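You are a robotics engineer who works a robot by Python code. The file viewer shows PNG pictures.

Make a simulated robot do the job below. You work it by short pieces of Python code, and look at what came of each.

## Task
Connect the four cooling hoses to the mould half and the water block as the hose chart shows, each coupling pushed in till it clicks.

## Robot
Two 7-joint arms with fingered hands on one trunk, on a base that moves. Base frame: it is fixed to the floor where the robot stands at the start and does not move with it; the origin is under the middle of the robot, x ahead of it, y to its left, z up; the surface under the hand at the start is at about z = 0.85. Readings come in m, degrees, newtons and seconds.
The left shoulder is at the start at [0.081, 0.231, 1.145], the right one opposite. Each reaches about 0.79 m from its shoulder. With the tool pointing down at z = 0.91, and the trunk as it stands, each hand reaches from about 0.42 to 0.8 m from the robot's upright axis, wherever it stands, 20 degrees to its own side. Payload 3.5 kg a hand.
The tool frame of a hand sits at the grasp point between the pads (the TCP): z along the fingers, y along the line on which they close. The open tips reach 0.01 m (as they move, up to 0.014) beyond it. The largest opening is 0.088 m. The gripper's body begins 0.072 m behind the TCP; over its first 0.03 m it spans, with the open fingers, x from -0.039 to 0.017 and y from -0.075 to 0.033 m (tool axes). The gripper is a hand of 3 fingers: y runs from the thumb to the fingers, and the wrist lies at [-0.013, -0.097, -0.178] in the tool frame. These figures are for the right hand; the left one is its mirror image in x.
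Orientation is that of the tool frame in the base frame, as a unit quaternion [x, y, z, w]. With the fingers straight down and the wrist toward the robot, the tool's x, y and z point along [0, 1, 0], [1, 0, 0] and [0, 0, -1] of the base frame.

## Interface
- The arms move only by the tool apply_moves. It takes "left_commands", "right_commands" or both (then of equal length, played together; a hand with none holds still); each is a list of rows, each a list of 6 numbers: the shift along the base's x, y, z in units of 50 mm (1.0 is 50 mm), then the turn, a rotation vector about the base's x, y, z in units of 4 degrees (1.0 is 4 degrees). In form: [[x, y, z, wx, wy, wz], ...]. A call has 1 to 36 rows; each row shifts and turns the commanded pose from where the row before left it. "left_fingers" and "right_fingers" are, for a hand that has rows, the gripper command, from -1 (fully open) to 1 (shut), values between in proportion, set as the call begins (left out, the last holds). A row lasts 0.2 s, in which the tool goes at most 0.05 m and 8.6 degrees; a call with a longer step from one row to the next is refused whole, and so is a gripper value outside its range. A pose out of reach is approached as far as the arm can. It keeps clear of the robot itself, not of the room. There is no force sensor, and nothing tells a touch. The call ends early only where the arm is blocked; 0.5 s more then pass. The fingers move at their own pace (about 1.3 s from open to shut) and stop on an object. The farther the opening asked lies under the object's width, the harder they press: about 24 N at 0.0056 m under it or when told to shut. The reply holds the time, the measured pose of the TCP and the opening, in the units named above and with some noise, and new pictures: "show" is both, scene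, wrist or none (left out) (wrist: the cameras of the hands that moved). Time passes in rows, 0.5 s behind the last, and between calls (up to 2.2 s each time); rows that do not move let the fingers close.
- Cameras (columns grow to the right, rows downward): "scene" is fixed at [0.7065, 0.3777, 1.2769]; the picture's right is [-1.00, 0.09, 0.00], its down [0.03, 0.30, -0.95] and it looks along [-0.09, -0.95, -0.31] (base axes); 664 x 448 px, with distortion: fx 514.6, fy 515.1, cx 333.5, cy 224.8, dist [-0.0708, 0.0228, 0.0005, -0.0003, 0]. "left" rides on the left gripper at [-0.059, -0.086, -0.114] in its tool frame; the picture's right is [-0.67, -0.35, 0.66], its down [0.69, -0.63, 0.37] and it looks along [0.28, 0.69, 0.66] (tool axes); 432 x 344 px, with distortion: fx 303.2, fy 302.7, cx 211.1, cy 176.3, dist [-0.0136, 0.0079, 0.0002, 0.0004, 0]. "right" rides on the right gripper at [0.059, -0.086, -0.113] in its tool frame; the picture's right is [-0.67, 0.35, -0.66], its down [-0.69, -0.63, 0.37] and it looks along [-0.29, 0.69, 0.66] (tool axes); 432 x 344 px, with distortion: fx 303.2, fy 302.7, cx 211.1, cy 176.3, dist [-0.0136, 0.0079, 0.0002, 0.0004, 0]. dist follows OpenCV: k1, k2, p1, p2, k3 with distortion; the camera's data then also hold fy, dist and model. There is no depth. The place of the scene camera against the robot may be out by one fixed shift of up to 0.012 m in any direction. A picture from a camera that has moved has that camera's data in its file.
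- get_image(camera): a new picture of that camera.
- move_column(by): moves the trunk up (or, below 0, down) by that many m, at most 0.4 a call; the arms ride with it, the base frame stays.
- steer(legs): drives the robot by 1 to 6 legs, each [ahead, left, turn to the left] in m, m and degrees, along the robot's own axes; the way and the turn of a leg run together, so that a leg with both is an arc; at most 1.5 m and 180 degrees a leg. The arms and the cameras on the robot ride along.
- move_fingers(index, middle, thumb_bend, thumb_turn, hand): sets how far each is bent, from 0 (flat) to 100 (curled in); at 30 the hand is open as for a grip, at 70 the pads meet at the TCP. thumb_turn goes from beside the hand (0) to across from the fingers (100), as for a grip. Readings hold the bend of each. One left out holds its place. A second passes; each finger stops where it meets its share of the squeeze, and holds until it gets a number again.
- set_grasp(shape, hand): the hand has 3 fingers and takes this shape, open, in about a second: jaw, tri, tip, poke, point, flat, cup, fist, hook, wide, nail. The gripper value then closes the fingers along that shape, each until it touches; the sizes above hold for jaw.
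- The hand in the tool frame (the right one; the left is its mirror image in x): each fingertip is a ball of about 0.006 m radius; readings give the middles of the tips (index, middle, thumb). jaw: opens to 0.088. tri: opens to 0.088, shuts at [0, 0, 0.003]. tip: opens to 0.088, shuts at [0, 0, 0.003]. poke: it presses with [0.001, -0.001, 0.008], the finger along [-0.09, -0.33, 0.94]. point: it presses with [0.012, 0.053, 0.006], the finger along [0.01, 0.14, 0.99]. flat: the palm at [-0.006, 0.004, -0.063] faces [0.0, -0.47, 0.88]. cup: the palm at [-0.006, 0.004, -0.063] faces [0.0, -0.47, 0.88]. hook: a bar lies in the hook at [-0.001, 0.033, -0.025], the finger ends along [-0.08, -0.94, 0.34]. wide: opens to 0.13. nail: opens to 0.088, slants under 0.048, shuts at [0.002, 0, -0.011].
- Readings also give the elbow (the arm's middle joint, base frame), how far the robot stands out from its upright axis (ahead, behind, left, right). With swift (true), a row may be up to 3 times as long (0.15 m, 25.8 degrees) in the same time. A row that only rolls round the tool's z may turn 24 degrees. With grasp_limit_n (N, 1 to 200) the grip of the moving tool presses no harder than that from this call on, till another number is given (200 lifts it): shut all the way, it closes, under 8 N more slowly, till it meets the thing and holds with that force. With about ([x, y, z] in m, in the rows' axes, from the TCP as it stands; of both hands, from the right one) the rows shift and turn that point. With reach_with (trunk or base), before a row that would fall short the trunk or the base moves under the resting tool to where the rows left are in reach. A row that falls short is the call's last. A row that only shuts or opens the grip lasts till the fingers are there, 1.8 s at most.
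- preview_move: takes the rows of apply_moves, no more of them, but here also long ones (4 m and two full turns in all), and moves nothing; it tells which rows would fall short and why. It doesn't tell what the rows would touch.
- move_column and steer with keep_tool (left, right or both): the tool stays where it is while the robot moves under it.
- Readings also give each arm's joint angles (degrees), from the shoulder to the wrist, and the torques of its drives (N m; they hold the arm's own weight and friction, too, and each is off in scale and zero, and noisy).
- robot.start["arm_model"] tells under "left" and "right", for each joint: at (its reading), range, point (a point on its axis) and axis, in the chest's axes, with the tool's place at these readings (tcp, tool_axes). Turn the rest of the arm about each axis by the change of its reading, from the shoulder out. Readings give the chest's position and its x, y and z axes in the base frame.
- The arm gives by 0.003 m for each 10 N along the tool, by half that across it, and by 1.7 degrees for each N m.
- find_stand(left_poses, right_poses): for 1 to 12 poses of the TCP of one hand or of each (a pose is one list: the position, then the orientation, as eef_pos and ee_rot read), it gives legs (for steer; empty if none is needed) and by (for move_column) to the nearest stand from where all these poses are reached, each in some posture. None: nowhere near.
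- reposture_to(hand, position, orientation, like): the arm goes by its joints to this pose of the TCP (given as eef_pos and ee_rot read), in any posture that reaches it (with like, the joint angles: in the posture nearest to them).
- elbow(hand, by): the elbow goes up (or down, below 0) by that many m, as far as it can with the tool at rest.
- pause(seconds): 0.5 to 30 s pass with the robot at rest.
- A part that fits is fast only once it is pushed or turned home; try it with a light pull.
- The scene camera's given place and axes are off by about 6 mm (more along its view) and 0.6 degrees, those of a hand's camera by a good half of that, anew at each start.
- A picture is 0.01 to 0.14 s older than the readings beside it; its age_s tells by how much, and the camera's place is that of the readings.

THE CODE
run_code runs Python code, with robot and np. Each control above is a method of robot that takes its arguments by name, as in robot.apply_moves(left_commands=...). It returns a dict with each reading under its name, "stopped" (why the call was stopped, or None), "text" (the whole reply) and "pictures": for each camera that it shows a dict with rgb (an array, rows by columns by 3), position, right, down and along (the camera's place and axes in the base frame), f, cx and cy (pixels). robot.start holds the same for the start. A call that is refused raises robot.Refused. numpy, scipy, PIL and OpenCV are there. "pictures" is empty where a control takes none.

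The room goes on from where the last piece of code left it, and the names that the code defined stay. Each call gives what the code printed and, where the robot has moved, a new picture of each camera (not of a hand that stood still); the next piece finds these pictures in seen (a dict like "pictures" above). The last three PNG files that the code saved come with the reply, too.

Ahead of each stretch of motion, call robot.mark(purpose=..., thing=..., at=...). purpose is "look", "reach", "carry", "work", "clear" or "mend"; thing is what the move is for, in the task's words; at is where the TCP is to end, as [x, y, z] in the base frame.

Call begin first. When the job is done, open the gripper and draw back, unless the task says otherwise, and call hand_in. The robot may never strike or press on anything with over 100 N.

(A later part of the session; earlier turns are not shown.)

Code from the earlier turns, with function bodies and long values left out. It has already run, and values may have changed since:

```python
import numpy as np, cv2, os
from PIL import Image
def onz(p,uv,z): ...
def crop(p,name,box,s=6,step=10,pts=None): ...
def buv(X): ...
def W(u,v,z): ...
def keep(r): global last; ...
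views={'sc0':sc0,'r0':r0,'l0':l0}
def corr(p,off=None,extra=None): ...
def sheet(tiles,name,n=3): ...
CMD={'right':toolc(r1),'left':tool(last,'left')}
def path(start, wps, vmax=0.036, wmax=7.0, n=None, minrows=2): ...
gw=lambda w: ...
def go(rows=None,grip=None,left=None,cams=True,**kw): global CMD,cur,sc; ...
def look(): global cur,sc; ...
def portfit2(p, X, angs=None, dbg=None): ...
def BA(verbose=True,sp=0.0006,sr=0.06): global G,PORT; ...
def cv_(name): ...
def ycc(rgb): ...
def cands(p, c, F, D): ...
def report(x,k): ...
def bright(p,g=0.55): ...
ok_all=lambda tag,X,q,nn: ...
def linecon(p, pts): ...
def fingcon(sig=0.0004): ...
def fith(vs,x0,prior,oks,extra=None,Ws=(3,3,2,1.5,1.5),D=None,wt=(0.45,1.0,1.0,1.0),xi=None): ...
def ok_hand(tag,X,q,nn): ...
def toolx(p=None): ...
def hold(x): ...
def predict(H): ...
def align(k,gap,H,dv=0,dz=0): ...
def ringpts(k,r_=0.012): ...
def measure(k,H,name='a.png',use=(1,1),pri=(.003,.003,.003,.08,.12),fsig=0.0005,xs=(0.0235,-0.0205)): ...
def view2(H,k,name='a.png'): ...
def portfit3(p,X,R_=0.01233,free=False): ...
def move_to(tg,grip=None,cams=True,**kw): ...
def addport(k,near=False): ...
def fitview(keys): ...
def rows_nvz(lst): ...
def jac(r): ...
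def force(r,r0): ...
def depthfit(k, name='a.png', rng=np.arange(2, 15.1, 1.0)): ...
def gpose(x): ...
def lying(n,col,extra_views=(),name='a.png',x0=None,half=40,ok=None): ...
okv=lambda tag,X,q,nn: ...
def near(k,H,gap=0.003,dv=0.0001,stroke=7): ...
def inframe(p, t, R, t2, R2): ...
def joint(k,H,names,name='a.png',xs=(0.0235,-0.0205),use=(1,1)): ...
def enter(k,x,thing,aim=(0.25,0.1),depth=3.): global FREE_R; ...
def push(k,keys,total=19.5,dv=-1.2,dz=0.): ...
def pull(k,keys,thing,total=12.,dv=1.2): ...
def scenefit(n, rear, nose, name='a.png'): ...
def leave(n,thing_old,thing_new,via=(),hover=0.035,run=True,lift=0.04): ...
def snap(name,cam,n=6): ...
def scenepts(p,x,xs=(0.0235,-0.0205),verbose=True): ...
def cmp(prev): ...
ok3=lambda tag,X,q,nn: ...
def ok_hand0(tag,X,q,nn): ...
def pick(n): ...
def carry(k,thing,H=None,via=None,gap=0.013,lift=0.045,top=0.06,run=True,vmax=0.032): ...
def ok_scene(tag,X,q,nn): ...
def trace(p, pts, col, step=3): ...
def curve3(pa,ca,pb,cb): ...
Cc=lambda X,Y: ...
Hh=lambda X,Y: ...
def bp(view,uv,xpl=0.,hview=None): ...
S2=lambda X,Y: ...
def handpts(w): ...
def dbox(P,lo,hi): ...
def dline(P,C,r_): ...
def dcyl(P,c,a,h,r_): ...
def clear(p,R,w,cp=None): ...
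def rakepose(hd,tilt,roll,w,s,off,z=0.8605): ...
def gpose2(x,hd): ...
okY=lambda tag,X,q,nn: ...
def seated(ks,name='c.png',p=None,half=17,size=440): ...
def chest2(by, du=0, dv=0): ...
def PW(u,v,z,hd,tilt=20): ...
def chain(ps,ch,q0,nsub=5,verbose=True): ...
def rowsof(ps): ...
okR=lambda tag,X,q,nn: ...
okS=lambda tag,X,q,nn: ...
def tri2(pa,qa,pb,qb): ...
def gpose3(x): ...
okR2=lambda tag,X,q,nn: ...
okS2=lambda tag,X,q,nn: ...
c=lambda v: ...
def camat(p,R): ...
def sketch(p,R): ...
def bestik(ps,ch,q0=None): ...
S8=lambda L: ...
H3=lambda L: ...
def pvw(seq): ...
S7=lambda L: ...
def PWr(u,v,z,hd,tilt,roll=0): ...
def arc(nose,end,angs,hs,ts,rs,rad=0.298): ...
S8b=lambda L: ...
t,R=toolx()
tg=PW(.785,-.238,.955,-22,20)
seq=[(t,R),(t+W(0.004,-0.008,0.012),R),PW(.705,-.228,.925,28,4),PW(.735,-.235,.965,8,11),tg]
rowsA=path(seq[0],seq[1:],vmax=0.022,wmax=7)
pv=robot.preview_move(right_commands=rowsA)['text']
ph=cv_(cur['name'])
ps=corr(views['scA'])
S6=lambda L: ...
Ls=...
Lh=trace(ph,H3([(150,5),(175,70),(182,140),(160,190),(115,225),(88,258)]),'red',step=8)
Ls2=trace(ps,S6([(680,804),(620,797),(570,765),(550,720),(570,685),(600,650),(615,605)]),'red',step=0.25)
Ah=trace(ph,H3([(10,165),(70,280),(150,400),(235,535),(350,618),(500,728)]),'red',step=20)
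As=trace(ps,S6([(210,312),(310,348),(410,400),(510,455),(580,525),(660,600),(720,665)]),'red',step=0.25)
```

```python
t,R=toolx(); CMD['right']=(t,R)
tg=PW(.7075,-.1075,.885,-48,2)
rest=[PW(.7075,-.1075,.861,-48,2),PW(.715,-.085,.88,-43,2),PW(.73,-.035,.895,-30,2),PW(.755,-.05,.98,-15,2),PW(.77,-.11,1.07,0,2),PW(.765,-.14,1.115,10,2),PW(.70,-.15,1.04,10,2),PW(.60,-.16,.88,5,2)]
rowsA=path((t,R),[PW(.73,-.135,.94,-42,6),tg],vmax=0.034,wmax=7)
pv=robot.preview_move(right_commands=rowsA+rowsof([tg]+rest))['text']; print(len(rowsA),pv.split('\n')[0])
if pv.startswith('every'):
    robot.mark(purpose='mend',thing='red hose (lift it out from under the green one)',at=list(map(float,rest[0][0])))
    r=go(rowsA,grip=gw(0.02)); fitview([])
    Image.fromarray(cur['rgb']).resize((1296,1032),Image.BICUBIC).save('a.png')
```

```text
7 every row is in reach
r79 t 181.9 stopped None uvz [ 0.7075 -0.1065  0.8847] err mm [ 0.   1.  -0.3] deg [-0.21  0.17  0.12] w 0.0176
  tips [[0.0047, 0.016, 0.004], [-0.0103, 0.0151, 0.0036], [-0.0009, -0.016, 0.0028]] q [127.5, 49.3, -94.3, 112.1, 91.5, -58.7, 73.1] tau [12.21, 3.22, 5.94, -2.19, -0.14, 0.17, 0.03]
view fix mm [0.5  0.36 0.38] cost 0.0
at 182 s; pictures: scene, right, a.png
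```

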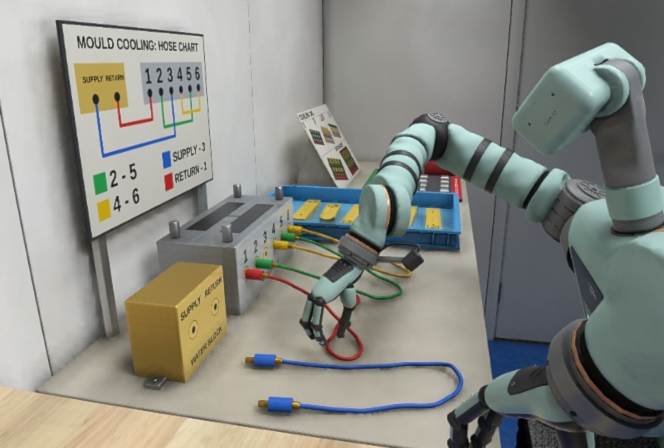

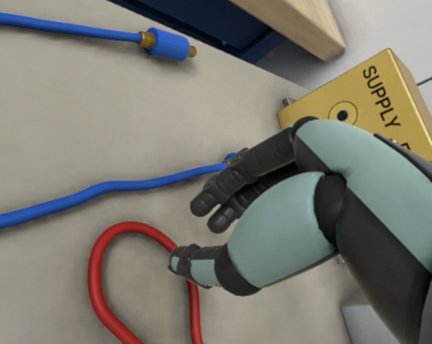

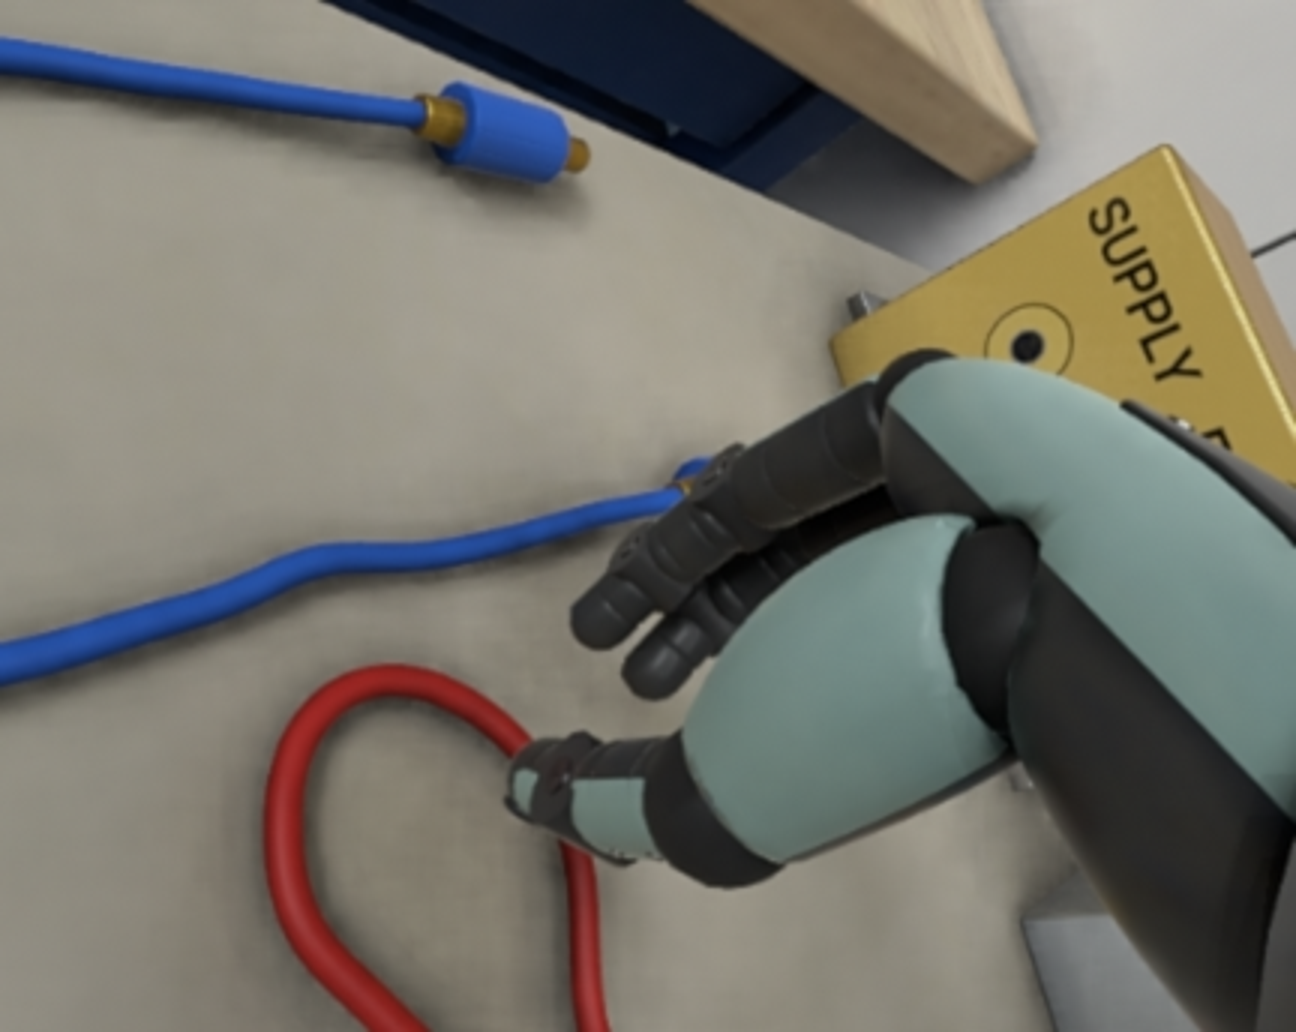

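```python
ph=cv_(cur['name'])
Lh=trace(ph,H3([(300,730),(345,692),(400,680),(460,700),(510,738)]),'red',step=7)
Ls2=trace(ps,S6([(752,715),(760,755),(735,790),(680,804),(620,797),(570,765),(550,720),(570,685)]),'red',step=0.25)
cc=curve3(ph,Lh,ps,Ls2); print(np.round(cc,4))
tg=PW(.7060,-.1065,.8615,-48,2)
r=move_to(tg,vmax=0.012); fitview([]); t,R=toolx(); print(buv(t),'force',force(last,views['r79']['r']))
c1=np.array(Image.fromarray(cur['rgb']).crop((130,160,270,300)).resize((600,600),Image.BICUBIC))
if t[2]<0.8624:
    r=go([[0]*6],grip=gw(0.0008)); fitview([])
c2=np.array(Image.fromarray(cur['rgb']).crop((130,160,270,300)).resize((600,600),Image.BICUBIC))
sheet([c1,c2],'a.png',2)
```

```text
[[ 0.6618 -0.1034  0.8742  0.1465]
 [ 0.6736 -0.0988  0.8548  0.1019]
 [ 0.6764 -0.0967  0.8553  0.149 ]
 [ 0.6801 -0.0951  0.8552  0.0933]
 [ 0.6841 -0.0943  0.8553  0.1649]
 [ 0.6882 -0.0943  0.8554  0.2705]
 [ 0.6919 -0.0952  0.8563  0.2031]
 [ 0.696  -0.0966  0.8563  0.0974]
 [ 0.6999 -0.0987  0.8562  0.1484]
 [ 0.7031 -0.1013  0.8569  0.1416]
 [ 0.7066 -0.1042  0.8567  0.1761]
 [ 0.7093 -0.1073  0.8571  0.0769]]
r80 t 183.1 stopped None uvz [ 0.705  -0.1087  0.863 ] err mm [-1.  -2.2  1.5] deg [ 0.27 -0.11 -0.27] w 0.0176
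  tips [[0.0047, 0.016, 0.004], [-0.0103, 0.0151, 0.0036], [-0.0009, -0.016, 0.0028]] q [124.9, 48.9, -95.1, 113.9, 85.5, -58.0, 77.4] tau [12.23, 3.67, 5.68, -1.62, -0.23, 0.12, 0.02]
view fix mm [-0.72  0.32  0.56] cost 0.0
[ 0.7049 -0.1086  0.8621] force [ 0.  -0.4  0.1]
r81 t 184.4 stopped None uvz [ 0.7058 -0.1085  0.8631] err mm [-0.2 -2.   1.6] deg [ 0.41 -0.17 -0.33] w 0.0
  tips [[0.005, 0.0003, 0.0029], [-0.0094, 0.0037, 0.0042], [-0.0003, -0.0062, 0.004]] q [124.9, 49.0, -95.1, 113.8, 85.7, -57.9, 77.1] tau [11.16, 2.87, 4.69, -1.64, -0.15, -0.03, 0.02]
view fix mm [-0.1   0.2  -0.77] cost 0.0
at 184 s; pictures: scene, right, a.png
```

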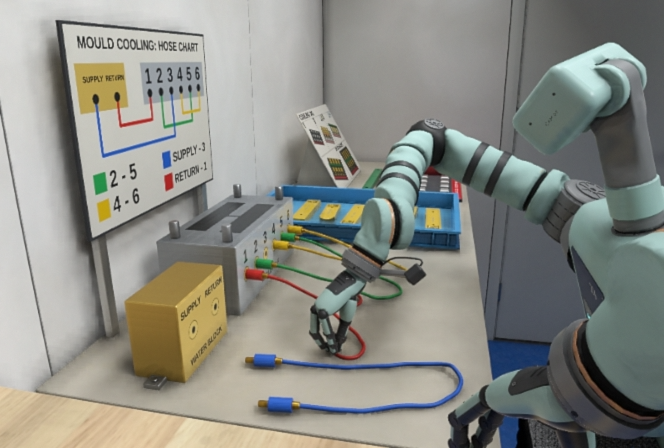

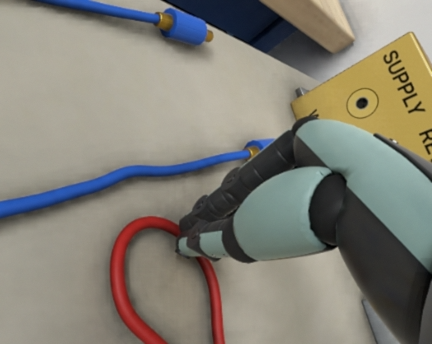

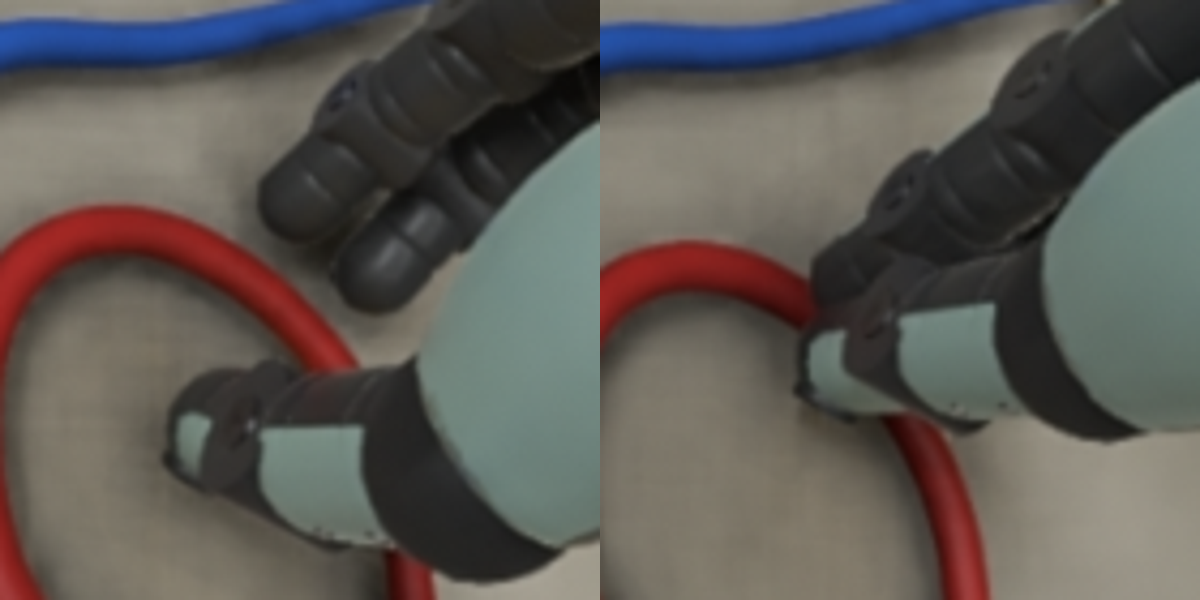

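```python
t,R=toolx(); CMD['right']=(t,R)
seq=[(t,R),PW(.707,-.105,.874,-47,2),PW(.714,-.085,.882,-43,2)]
rowsA=path(seq[0],seq[1:],vmax=0.014,wmax=5)
r=go(rowsA); fitview([])
Image.fromarray(cur['rgb']).resize((1296,1032),Image.BICUBIC).save('a.png')
crop(sc,'b.png',(235,225,445,385),6)
```

```text
moving right 72
  moving right 56
  moving right 71
  moving right 71
  moving scene 37
  moving scene 23
  moving scene 21
  moving scene 21
r82 t 185.7 stopped None uvz [ 0.7144 -0.084   0.8799] err mm [ 0.4  1.  -2.1] deg [-0.5   0.03  0.22] w 0.0
  tips [[0.0051, -0.0053, 0.0016], [-0.0094, 0.0011, 0.0021], [-0.0016, 0.0049, -0.0012]] q [127.3, 45.6, -94.2, 107.5, 93.4, -55.6, 65.7] tau [12.97, 3.33, 5.98, -2.37, -0.12, 0.1, -0.01]
view fix mm [-0.09  0.23 -0.09] cost 0.0
at 191 s; pictures: scene, right, a.png, b.png
```

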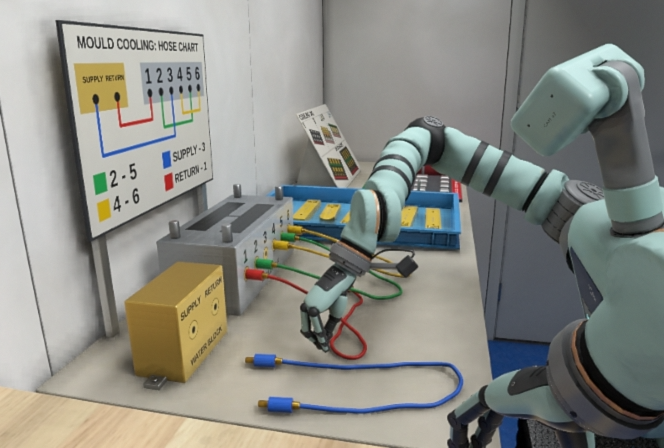

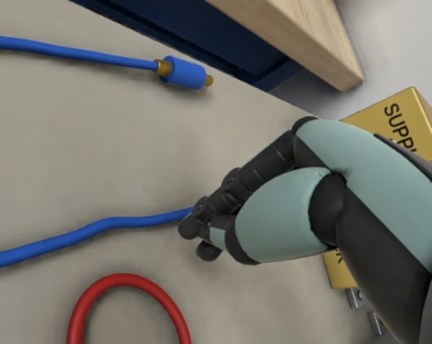

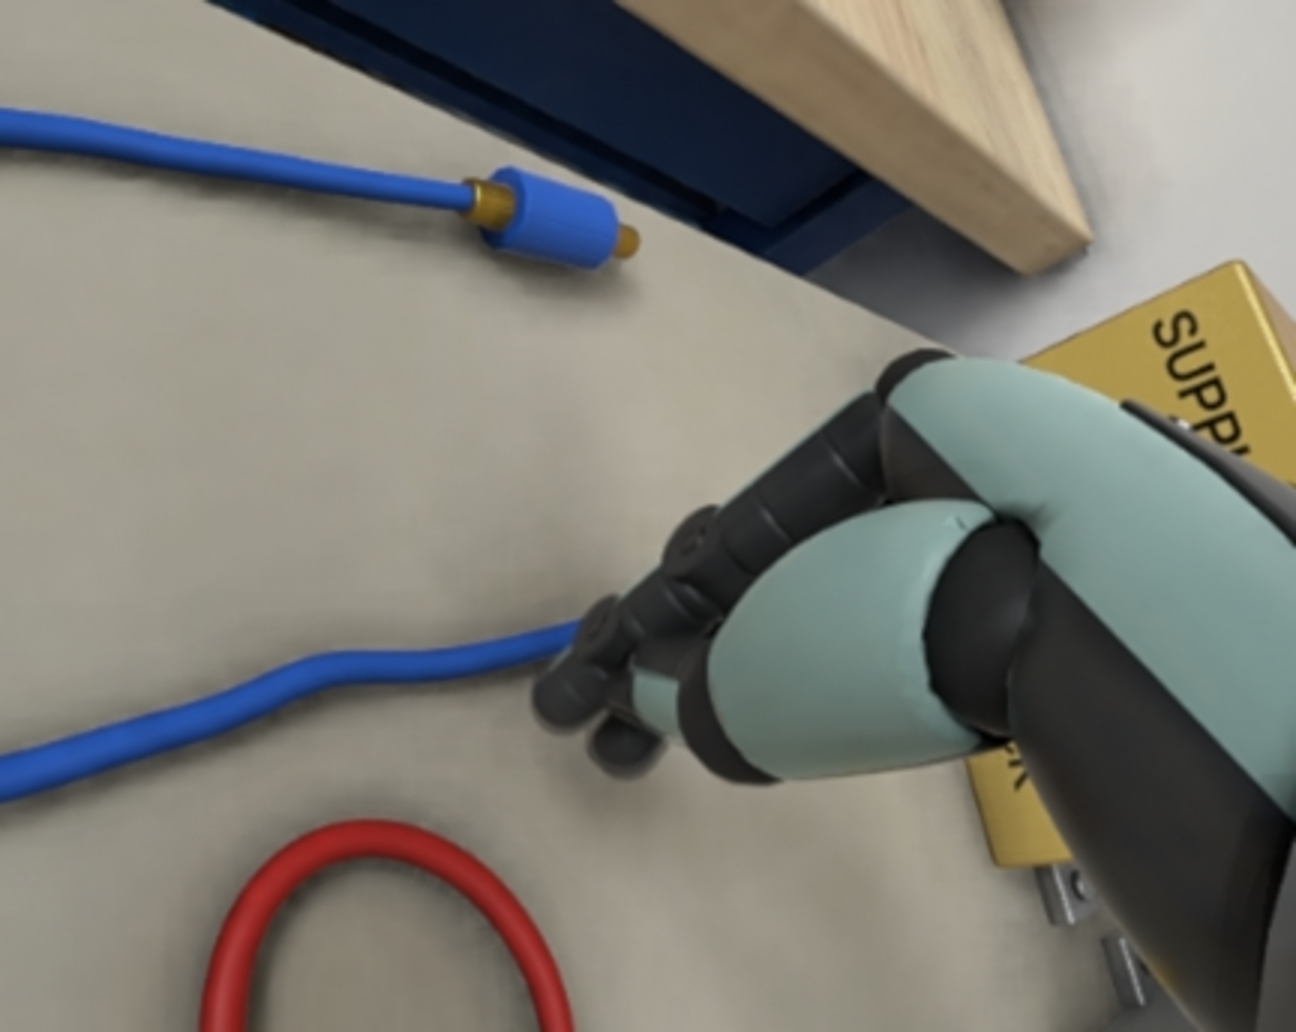

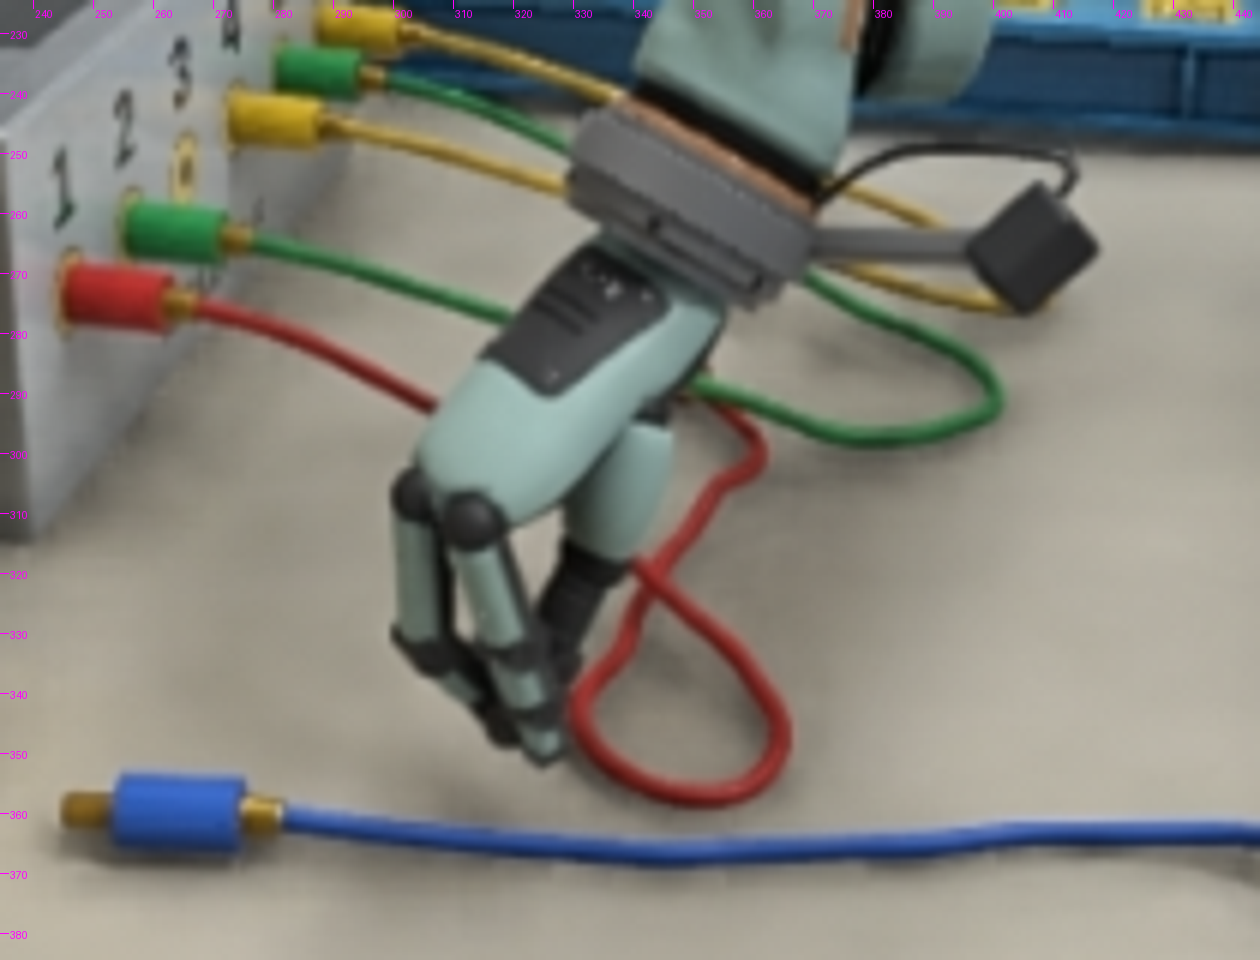

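```python
ph=cv_(cur['name'])
Lh=trace(ph,H3([(240,930),(285,868),(350,840),(420,848),(490,895),(540,965),(555,1015)]),'red',step=6)
Lw=np.array([onz(ph,q,0.8556) for q in Lh]); Lb=np.array([buv(q) for q in Lw]); hdg=np.degrees(np.arctan2(*np.gradient(Lb[:,:2],axis=0).T[::-1]))
for a,h in zip(Lb,hdg): print(a[:2],round(h))
j=int(np.argmin(abs(np.convolve(hdg,np.ones(3)/3,'same')+45)[2:-2]))+2; print(j,Lb[j])
```

```text
[ 0.6634 -0.1096] 58
[ 0.6645 -0.1077] 58
[ 0.6658 -0.1058] 49
[ 0.6676 -0.1043] 41
[ 0.6694 -0.1026] 35
[ 0.6717 -0.1014] 25
[ 0.6742 -0.1004] 18
[ 0.677  -0.0997] 9
[ 0.68   -0.0995] 1
[ 0.6831 -0.0996] -6
[ 0.6863 -0.1002] -14
[ 0.6895 -0.1012] -20
[ 0.6926 -0.1025] -25
[ 0.6956 -0.1041] -32
[ 0.6983 -0.1061] -37
[ 0.7011 -0.1082] -39
[ 0.7037 -0.1105] -45
[ 0.7059 -0.1131] -52
[ 0.7079 -0.1157] -55
[ 0.7097 -0.1185] -60
[ 0.7112 -0.1213] -64
[ 0.7125 -0.1242] -65
[ 0.7138 -0.127 ] -70
[ 0.7146 -0.1299] -77
[ 0.7151 -0.1328] -80
16 [ 0.7037 -0.1105  0.8556]
at 191 s; pictures: none, as the robot has not moved
```

```python
t,R=toolx(); CMD['right']=(t,R)
tg=PW(.7020,-.1085,.8595,-44,1)
robot.mark(purpose='mend',thing='red hose (lift it out from under the green one)',at=list(map(float,tg[0])))
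rowsA=path((t,R),[PW(.7035,-.1065,.878,-44,1),PW(.702,-.1085,.868,-44,1),tg],vmax=0.011,wmax=5)
r=go(rowsA,grip=gw(0.022)); fitview([]); t,R=toolx(); print(buv(t),'force',force(last,views['r80']['r']))
Image.fromarray(cur['rgb']).crop((110,140,290,320)).resize((900,900),Image.BICUBIC).save('a.png')
```

```text
r83 t 192.3 stopped None uvz [ 0.7006 -0.1072  0.8594] err mm [-1.4  1.3 -0.1] deg [0.05 0.1  0.07] w 0.0098
  tips [[0.0055, -0.0011, -0.0021], [-0.009, -0.0026, -0.0058], [-0.0024, 0.0063, -0.0052]] q [124.4, 49.9, -95.0, 113.8, 87.4, -54.3, 70.1] tau [12.53, 3.35, 5.74, -1.83, -0.15, 0.13, -0.01]
view fix mm [ 0.78  0.52 -0.05] cost 0.0
[ 0.7012 -0.1079  0.8598] force [-0.4 -0.2  0.3]
at 194 s; pictures: scene, right, a.png
```

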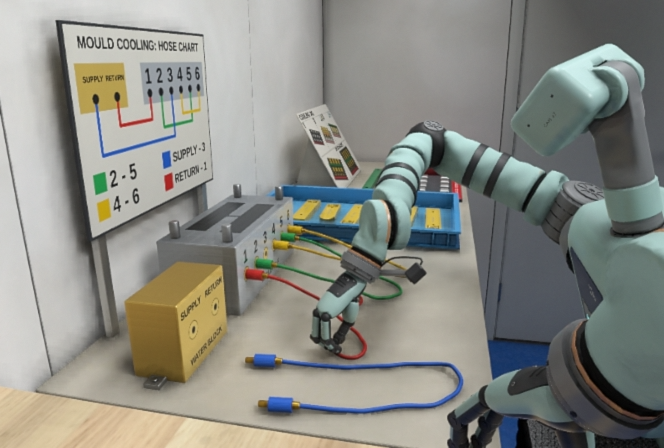

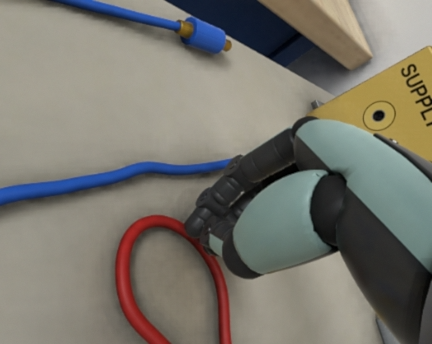

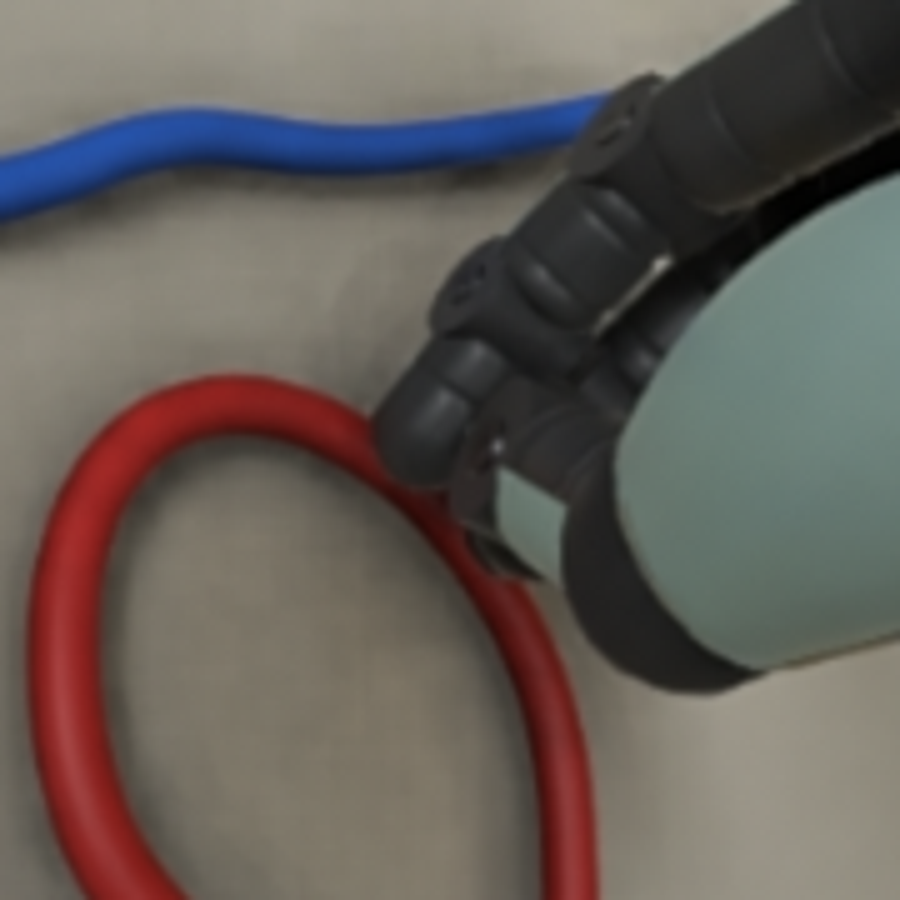

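```python
print(last['right_bend'])
robot.mark(purpose='mend',thing='free the crossed fingers',at=list(map(float,toolx()[0]+[0,0,0.02])))
r=go([[0,0,0.2,0,0,0],[0,0,0.2,0,0,0],[0]*6,[0]*6],grip=gw(0.05)); fitview([]); print(last['right_bend'])
Image.fromarray(cur['rgb']).resize((864,688),Image.BICUBIC).save('a.png')
```

```text
[74.0, 75.0, 78.0, 100.0]
r84 t 195.0 stopped None uvz [ 0.7012 -0.1076  0.8807] err mm [-0.8  0.9  1.2] deg [0.09 0.07 0.16] w 0.0485
  tips [[0.0055, 0.0306, 0.0046], [-0.0097, 0.0305, 0.0028], [-0.0004, -0.0316, 0.0013]] q [126.5, 50.8, -94.0, 113.4, 91.7, -55.3, 68.0] tau [12.42, 3.07, 5.63, -1.98, -0.18, 0.14, 0.03]
view fix mm [-0.85  0.68  0.63] cost 0.0
[47.0, 48.0, 49.0, 100.0]
at 195 s; pictures: scene, right, a.png
```

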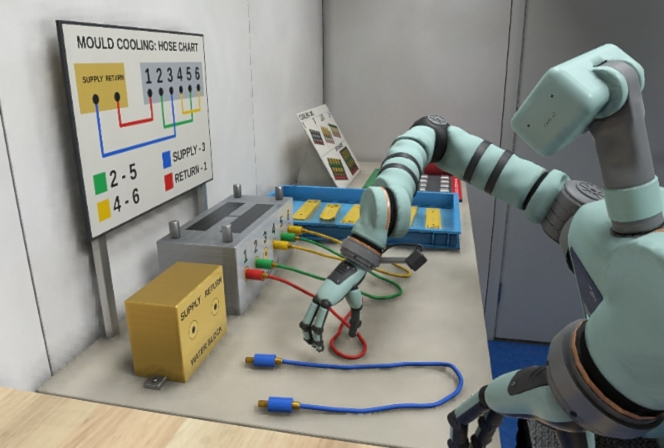

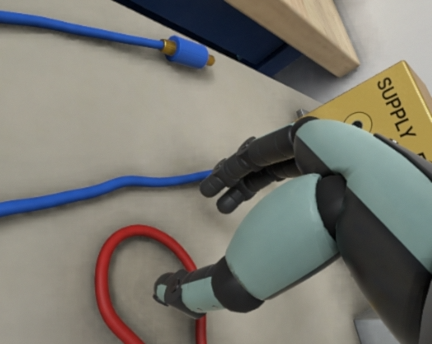

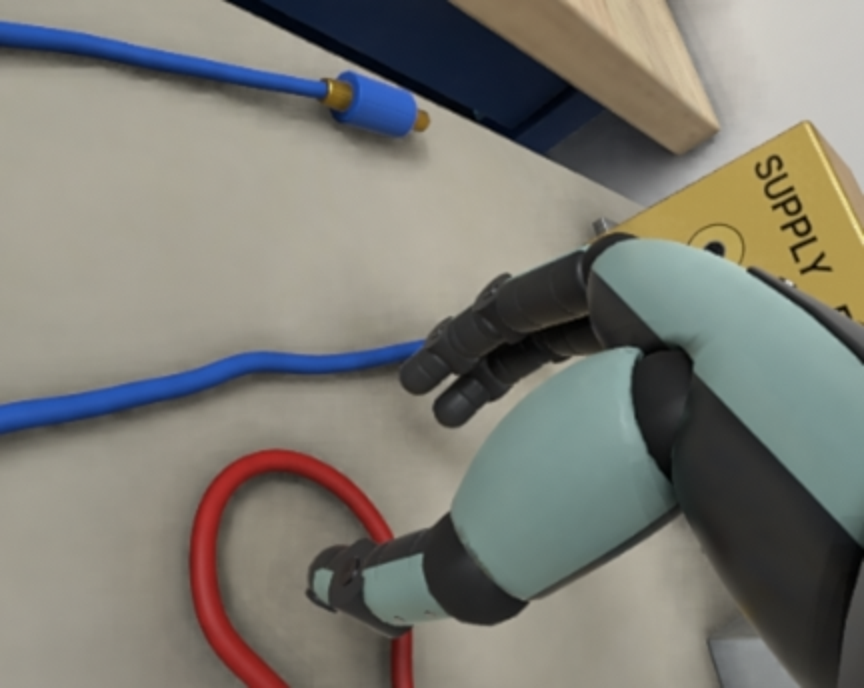

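```python
ph=cv_(cur['name'])
Lh=trace(ph,np.array([(210,510),(235,472),(275,459),(320,472),(360,505),(382,535)])/2-.25,'red',step=6)
Lb=np.array([buv(onz(ph,q,0.8556)) for q in Lh]); print(Lb[-9:,:2].tolist())
tg=PW(.7025,-.1095,.8592,-44,1)
CMD['right']=toolx(); rowsA=[[0]*6]+path(CMD['right'],[tg],vmax=0.009,wmax=5)
r=go(rowsA,grip=gw(0.019)); fitview([]); t,R=toolx(); print(buv(t),'force',force(last,views['r80']['r']))
Image.fromarray(cur['rgb']).crop((110,140,290,320)).resize((900,900),Image.BICUBIC).save('a.png')
```

```text
[[0.6910383596863926, -0.10135134838439622], [0.6943026920861017, -0.10312747599848793], [0.697515537283843, -0.10503725354882792], [0.7004101105700496, -0.10731197919261798], [0.703114101588907, -0.10978494416670255], [0.7056438182483672, -0.11242473934611423], [0.707631245290284, -0.11537918262366388], [0.7095909449793029, -0.11834515480348708], [0.7114304420708326, -0.12136564599080571]]
r85 t 197.4 stopped None uvz [ 0.7029 -0.1092  0.8594] err mm [0.4 0.3 0.2] deg [ 0.17  0.12 -0.37] w 0.0198
  tips [[0.0057, 0.0146, 0.0028], [-0.0086, 0.0151, 0.0036], [0.0003, -0.0159, 0.0023]] q [124.1, 50.1, -94.8, 113.7, 87.3, -54.6, 70.3] tau [11.38, 1.7, 4.19, -1.2, 0.12, 0.06, 0.02]
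view fix mm [-0.41 -0.12 -0.18] cost 0.0
[ 0.7025 -0.1091  0.8593] force [-0.7  0.5 -4.1]
at 197 s; pictures: scene, right, a.png
```

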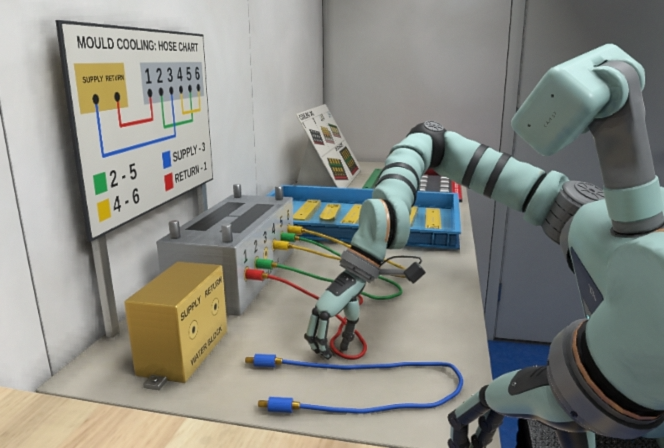

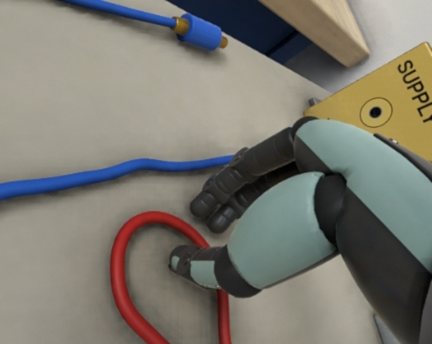

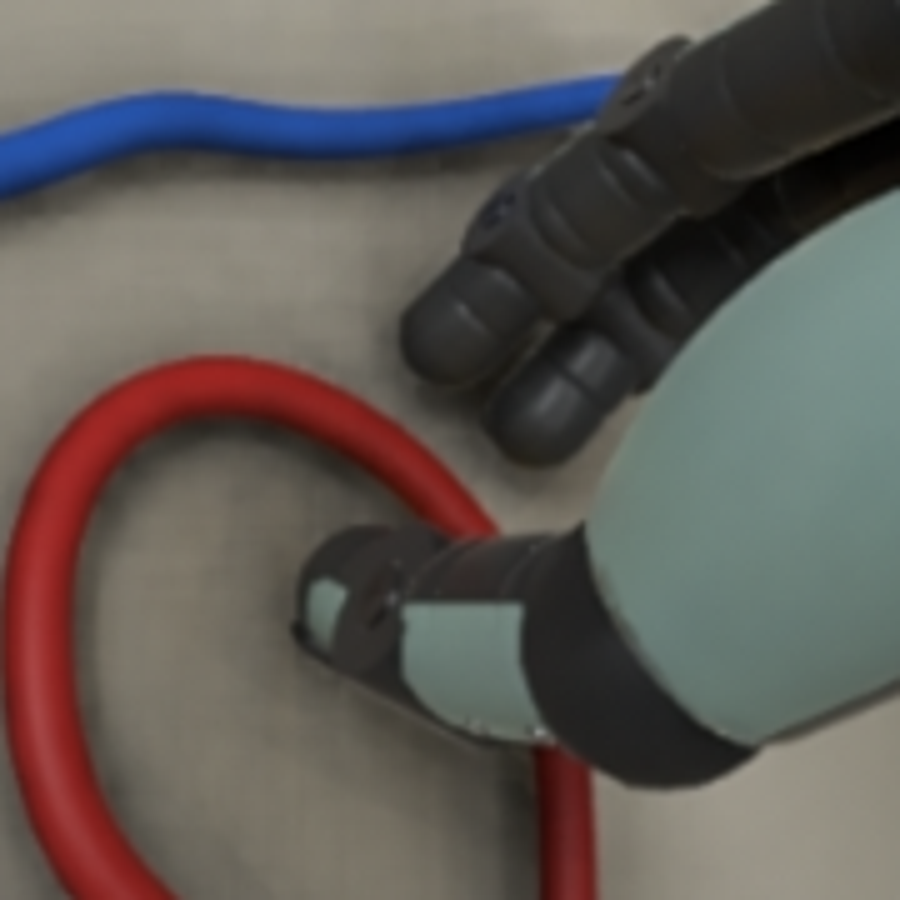

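```python
r=go([[0]*6],grip=gw(0.0028)); fitview([]); t,R=toolx(); print(buv(t),'force',force(last,views['r80']['r']),last['right_bend'])
Image.fromarray(cur['rgb']).crop((110,140,290,320)).resize((900,900),Image.BICUBIC).save('a.png')
```

```text
r86 t 198.1 stopped None uvz [ 0.7028 -0.109   0.8598] err mm [0.3 0.5 0.6] deg [ 0.24  0.09 -0.4 ] w 0.0091
  tips [[0.0046, 0.0097, 0.0042], [-0.0093, 0.008, 0.0034], [0.0001, -0.0108, 0.002]] q [124.1, 50.3, -94.7, 113.8, 87.2, -54.6, 70.5] tau [10.07, 2.04, 3.75, -1.08, 0.25, -0.14, -0.08]
view fix mm [-0.47 -0.07 -0.28] cost 0.0
[ 0.7022 -0.1089  0.8597] force [-1.  -0.7 -5.3] [65.0, 68.0, 64.0, 100.0]
at 198 s; pictures: scene, right, a.png
```

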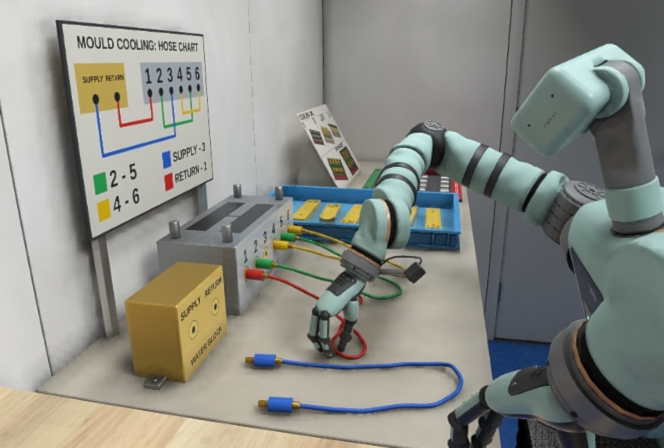

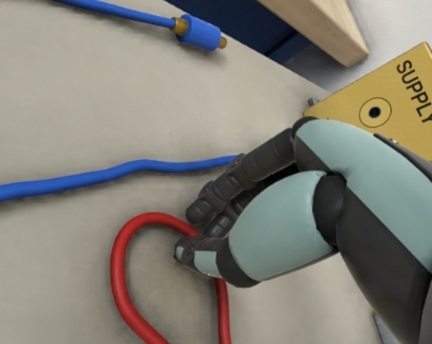

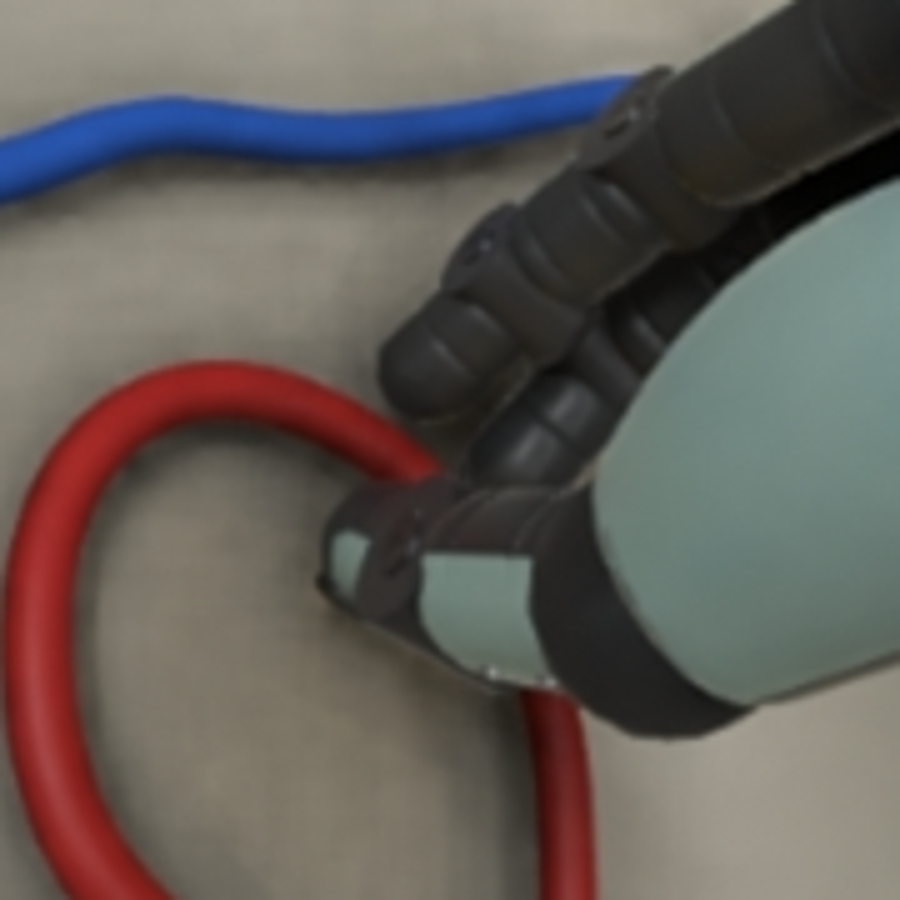

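```python
r=go([[0]*6],grip=gw(0.0005),grasp_limit_n=12); fitview([]); t,R=toolx(); print(buv(t),'force',force(last,views['r80']['r']),last['right_bend'])
Image.fromarray(cur['rgb']).crop((110,140,290,320)).resize((900,900),Image.BICUBIC).save('a.png')
```

```text
r87 t 198.7 stopped None uvz [ 0.7014 -0.1098  0.8595] err mm [-1.1 -0.3  0.3] deg [ 0.07  0.12 -0.4 ] w 0.0052
  tips [[0.0038, 0.0074, 0.0031], [-0.0093, 0.0057, 0.0028], [0.0008, -0.0085, 0.0019]] q [124.1, 50.2, -94.8, 113.8, 87.3, -54.6, 70.4] tau [11.09, 2.64, 4.47, -1.68, -0.11, -0.1, -0.04]
view fix mm [-0.05 -0.4   0.51] cost 0.0
[ 0.7017 -0.1093  0.8593] force [ 0.6  0.  -3.5] [69.0, 70.0, 67.0, 100.0]
at 199 s; pictures: scene, a.png
```

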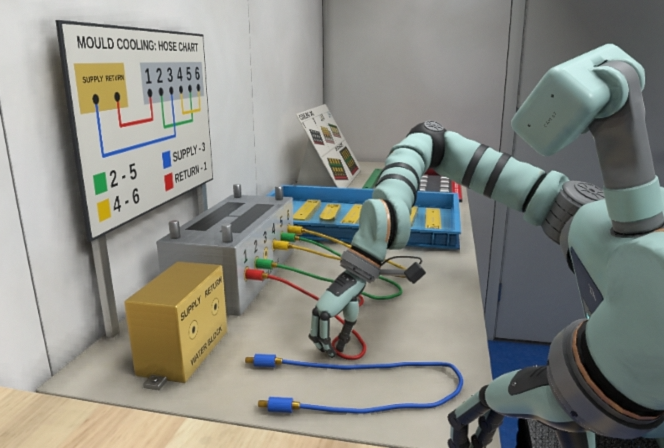

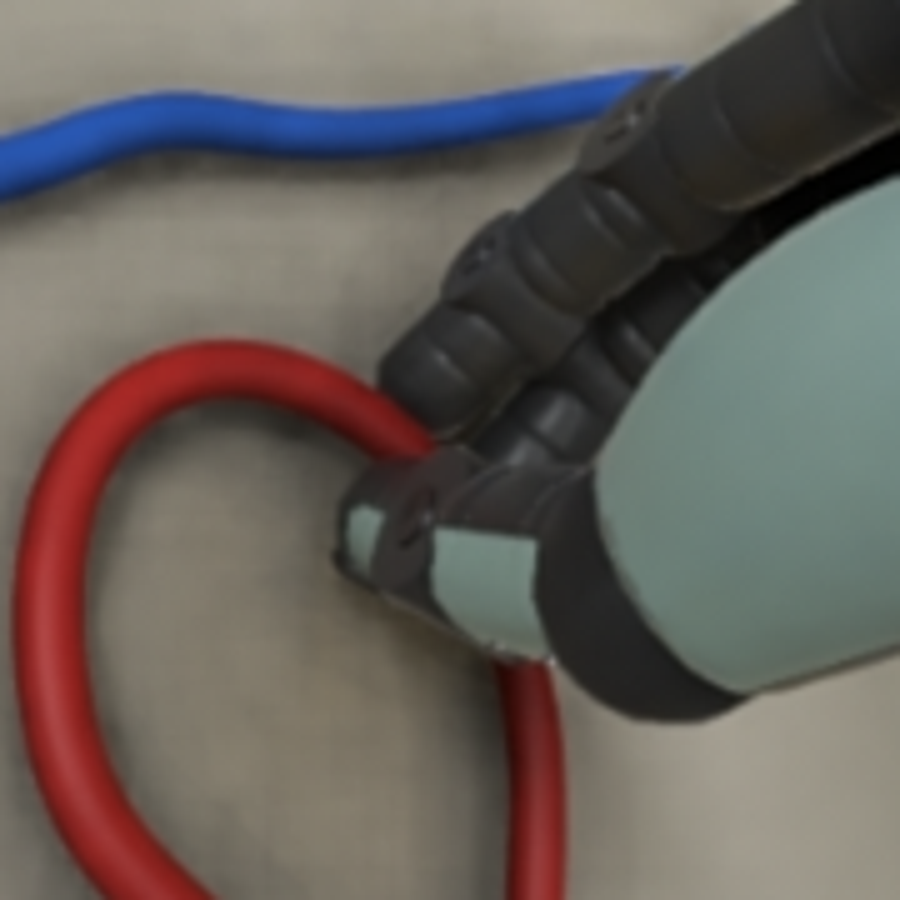

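```python
t,R=toolx(); CMD['right']=(t,R)
seq=[(t,R),PW(.702,-.109,.866,-44,1),PW(.705,-.104,.876,-43,1),PW(.712,-.085,.882,-40,1)]
rowsA=path(seq[0],seq[1:],vmax=0.010,wmax=5)
robot.mark(purpose='work',thing='red hose (draw its end out from under the green one)',at=list(map(float,W(.765,-.14,1.115))))
r=go(rowsA); fitview([])
Image.fromarray(cur['rgb']).resize((864,688),Image.BICUBIC).save('a.png')
```

```text
r88 t 200.4 stopped None uvz [ 0.7131 -0.0854  0.8818] err mm [ 1.1 -0.4 -0.2] deg [ 0.44 -0.29  0.11] w 0.0044
  tips [[0.0062, 0.0078, 0.0023], [-0.0093, 0.0057, 0.0028], [0.0017, -0.008, 0.0023]] q [125.5, 46.9, -93.5, 107.3, 94.2, -52.5, 59.9] tau [13.51, 3.89, 6.06, -1.84, -0.17, 0.15, 0.04]
view fix mm [ 0.59 -0.3  -0.1 ] cost 0.0
at 200 s; pictures: scene, right, a.png
```

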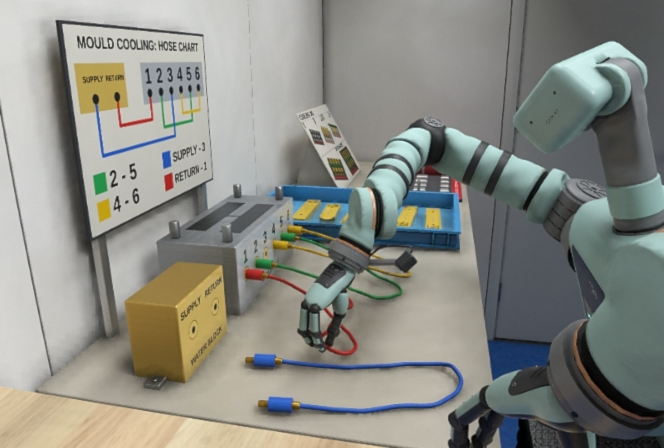

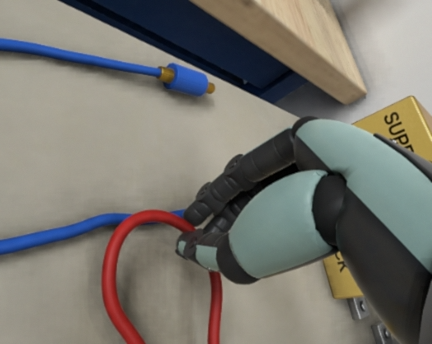

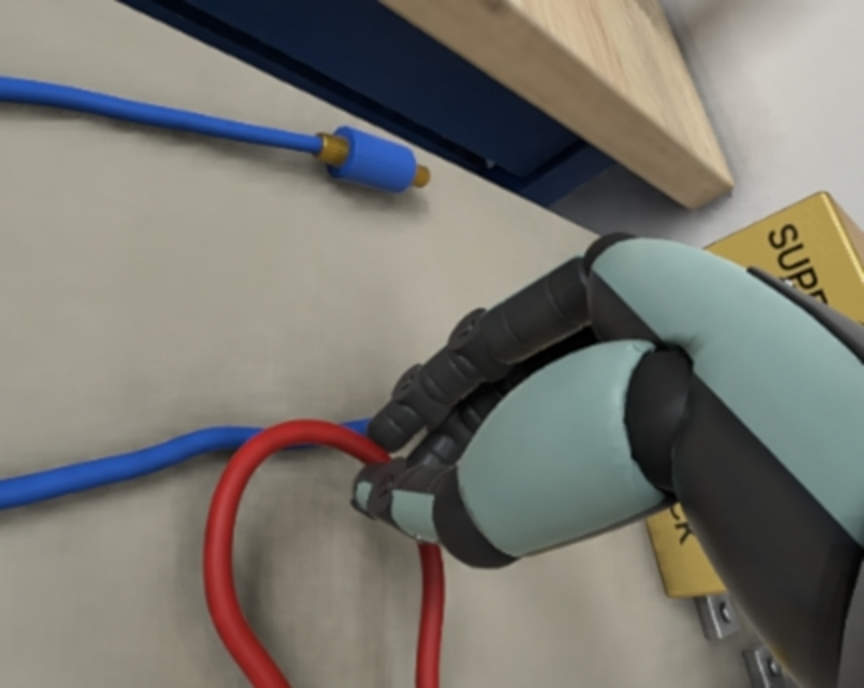

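```python
t,R=toolx(); CMD['right']=(t,R)
seq=[(t,R),PW(.726,-.03,.89,-30,1),PW(.745,-.03,.94,-22,2),PW(.765,-.06,1.01,-12,2)]
rowsA=path(seq[0],seq[1:],vmax=0.02,wmax=5)
rest=[PW(.772,-.11,1.07,0,2),PW(.765,-.14,1.115,10,2),PW(.70,-.15,1.04,10,2),PW(.60,-.16,.88,5,2)]
pv=robot.preview_move(right_commands=rowsA+rowsof([seq[-1]]+rest))['text']; print(len(rowsA),pv.split('\n')[0])
if pv.startswith('every'):
    r=go(rowsA); fitview([])
    Image.fromarray(cur['rgb']).resize((864,688),Image.BICUBIC).save('a.png')
    crop(sc,'b.png',(225,205,435,385),6)
```

```text
11 every row is in reach
r89 t 203.0 stopped None uvz [ 0.7667 -0.06    1.0096] err mm [ 1.7  0.  -0.4] deg [-0.16 -0.25 -0.11] w 0.0037
  tips [[0.0062, 0.0078, 0.0023], [-0.009, 0.0044, 0.003], [0.0017, -0.008, 0.0023]] q [124.1, 37.8, -72.5, 72.4, 135.5, -77.2, 5.8] tau [15.29, 3.74, 5.54, -1.47, 0.01, 0.32, 0.03]
view fix mm [-0.42 -0.31  0.04] cost 0.0
at 203 s; pictures: scene, right, a.png, b.png
```

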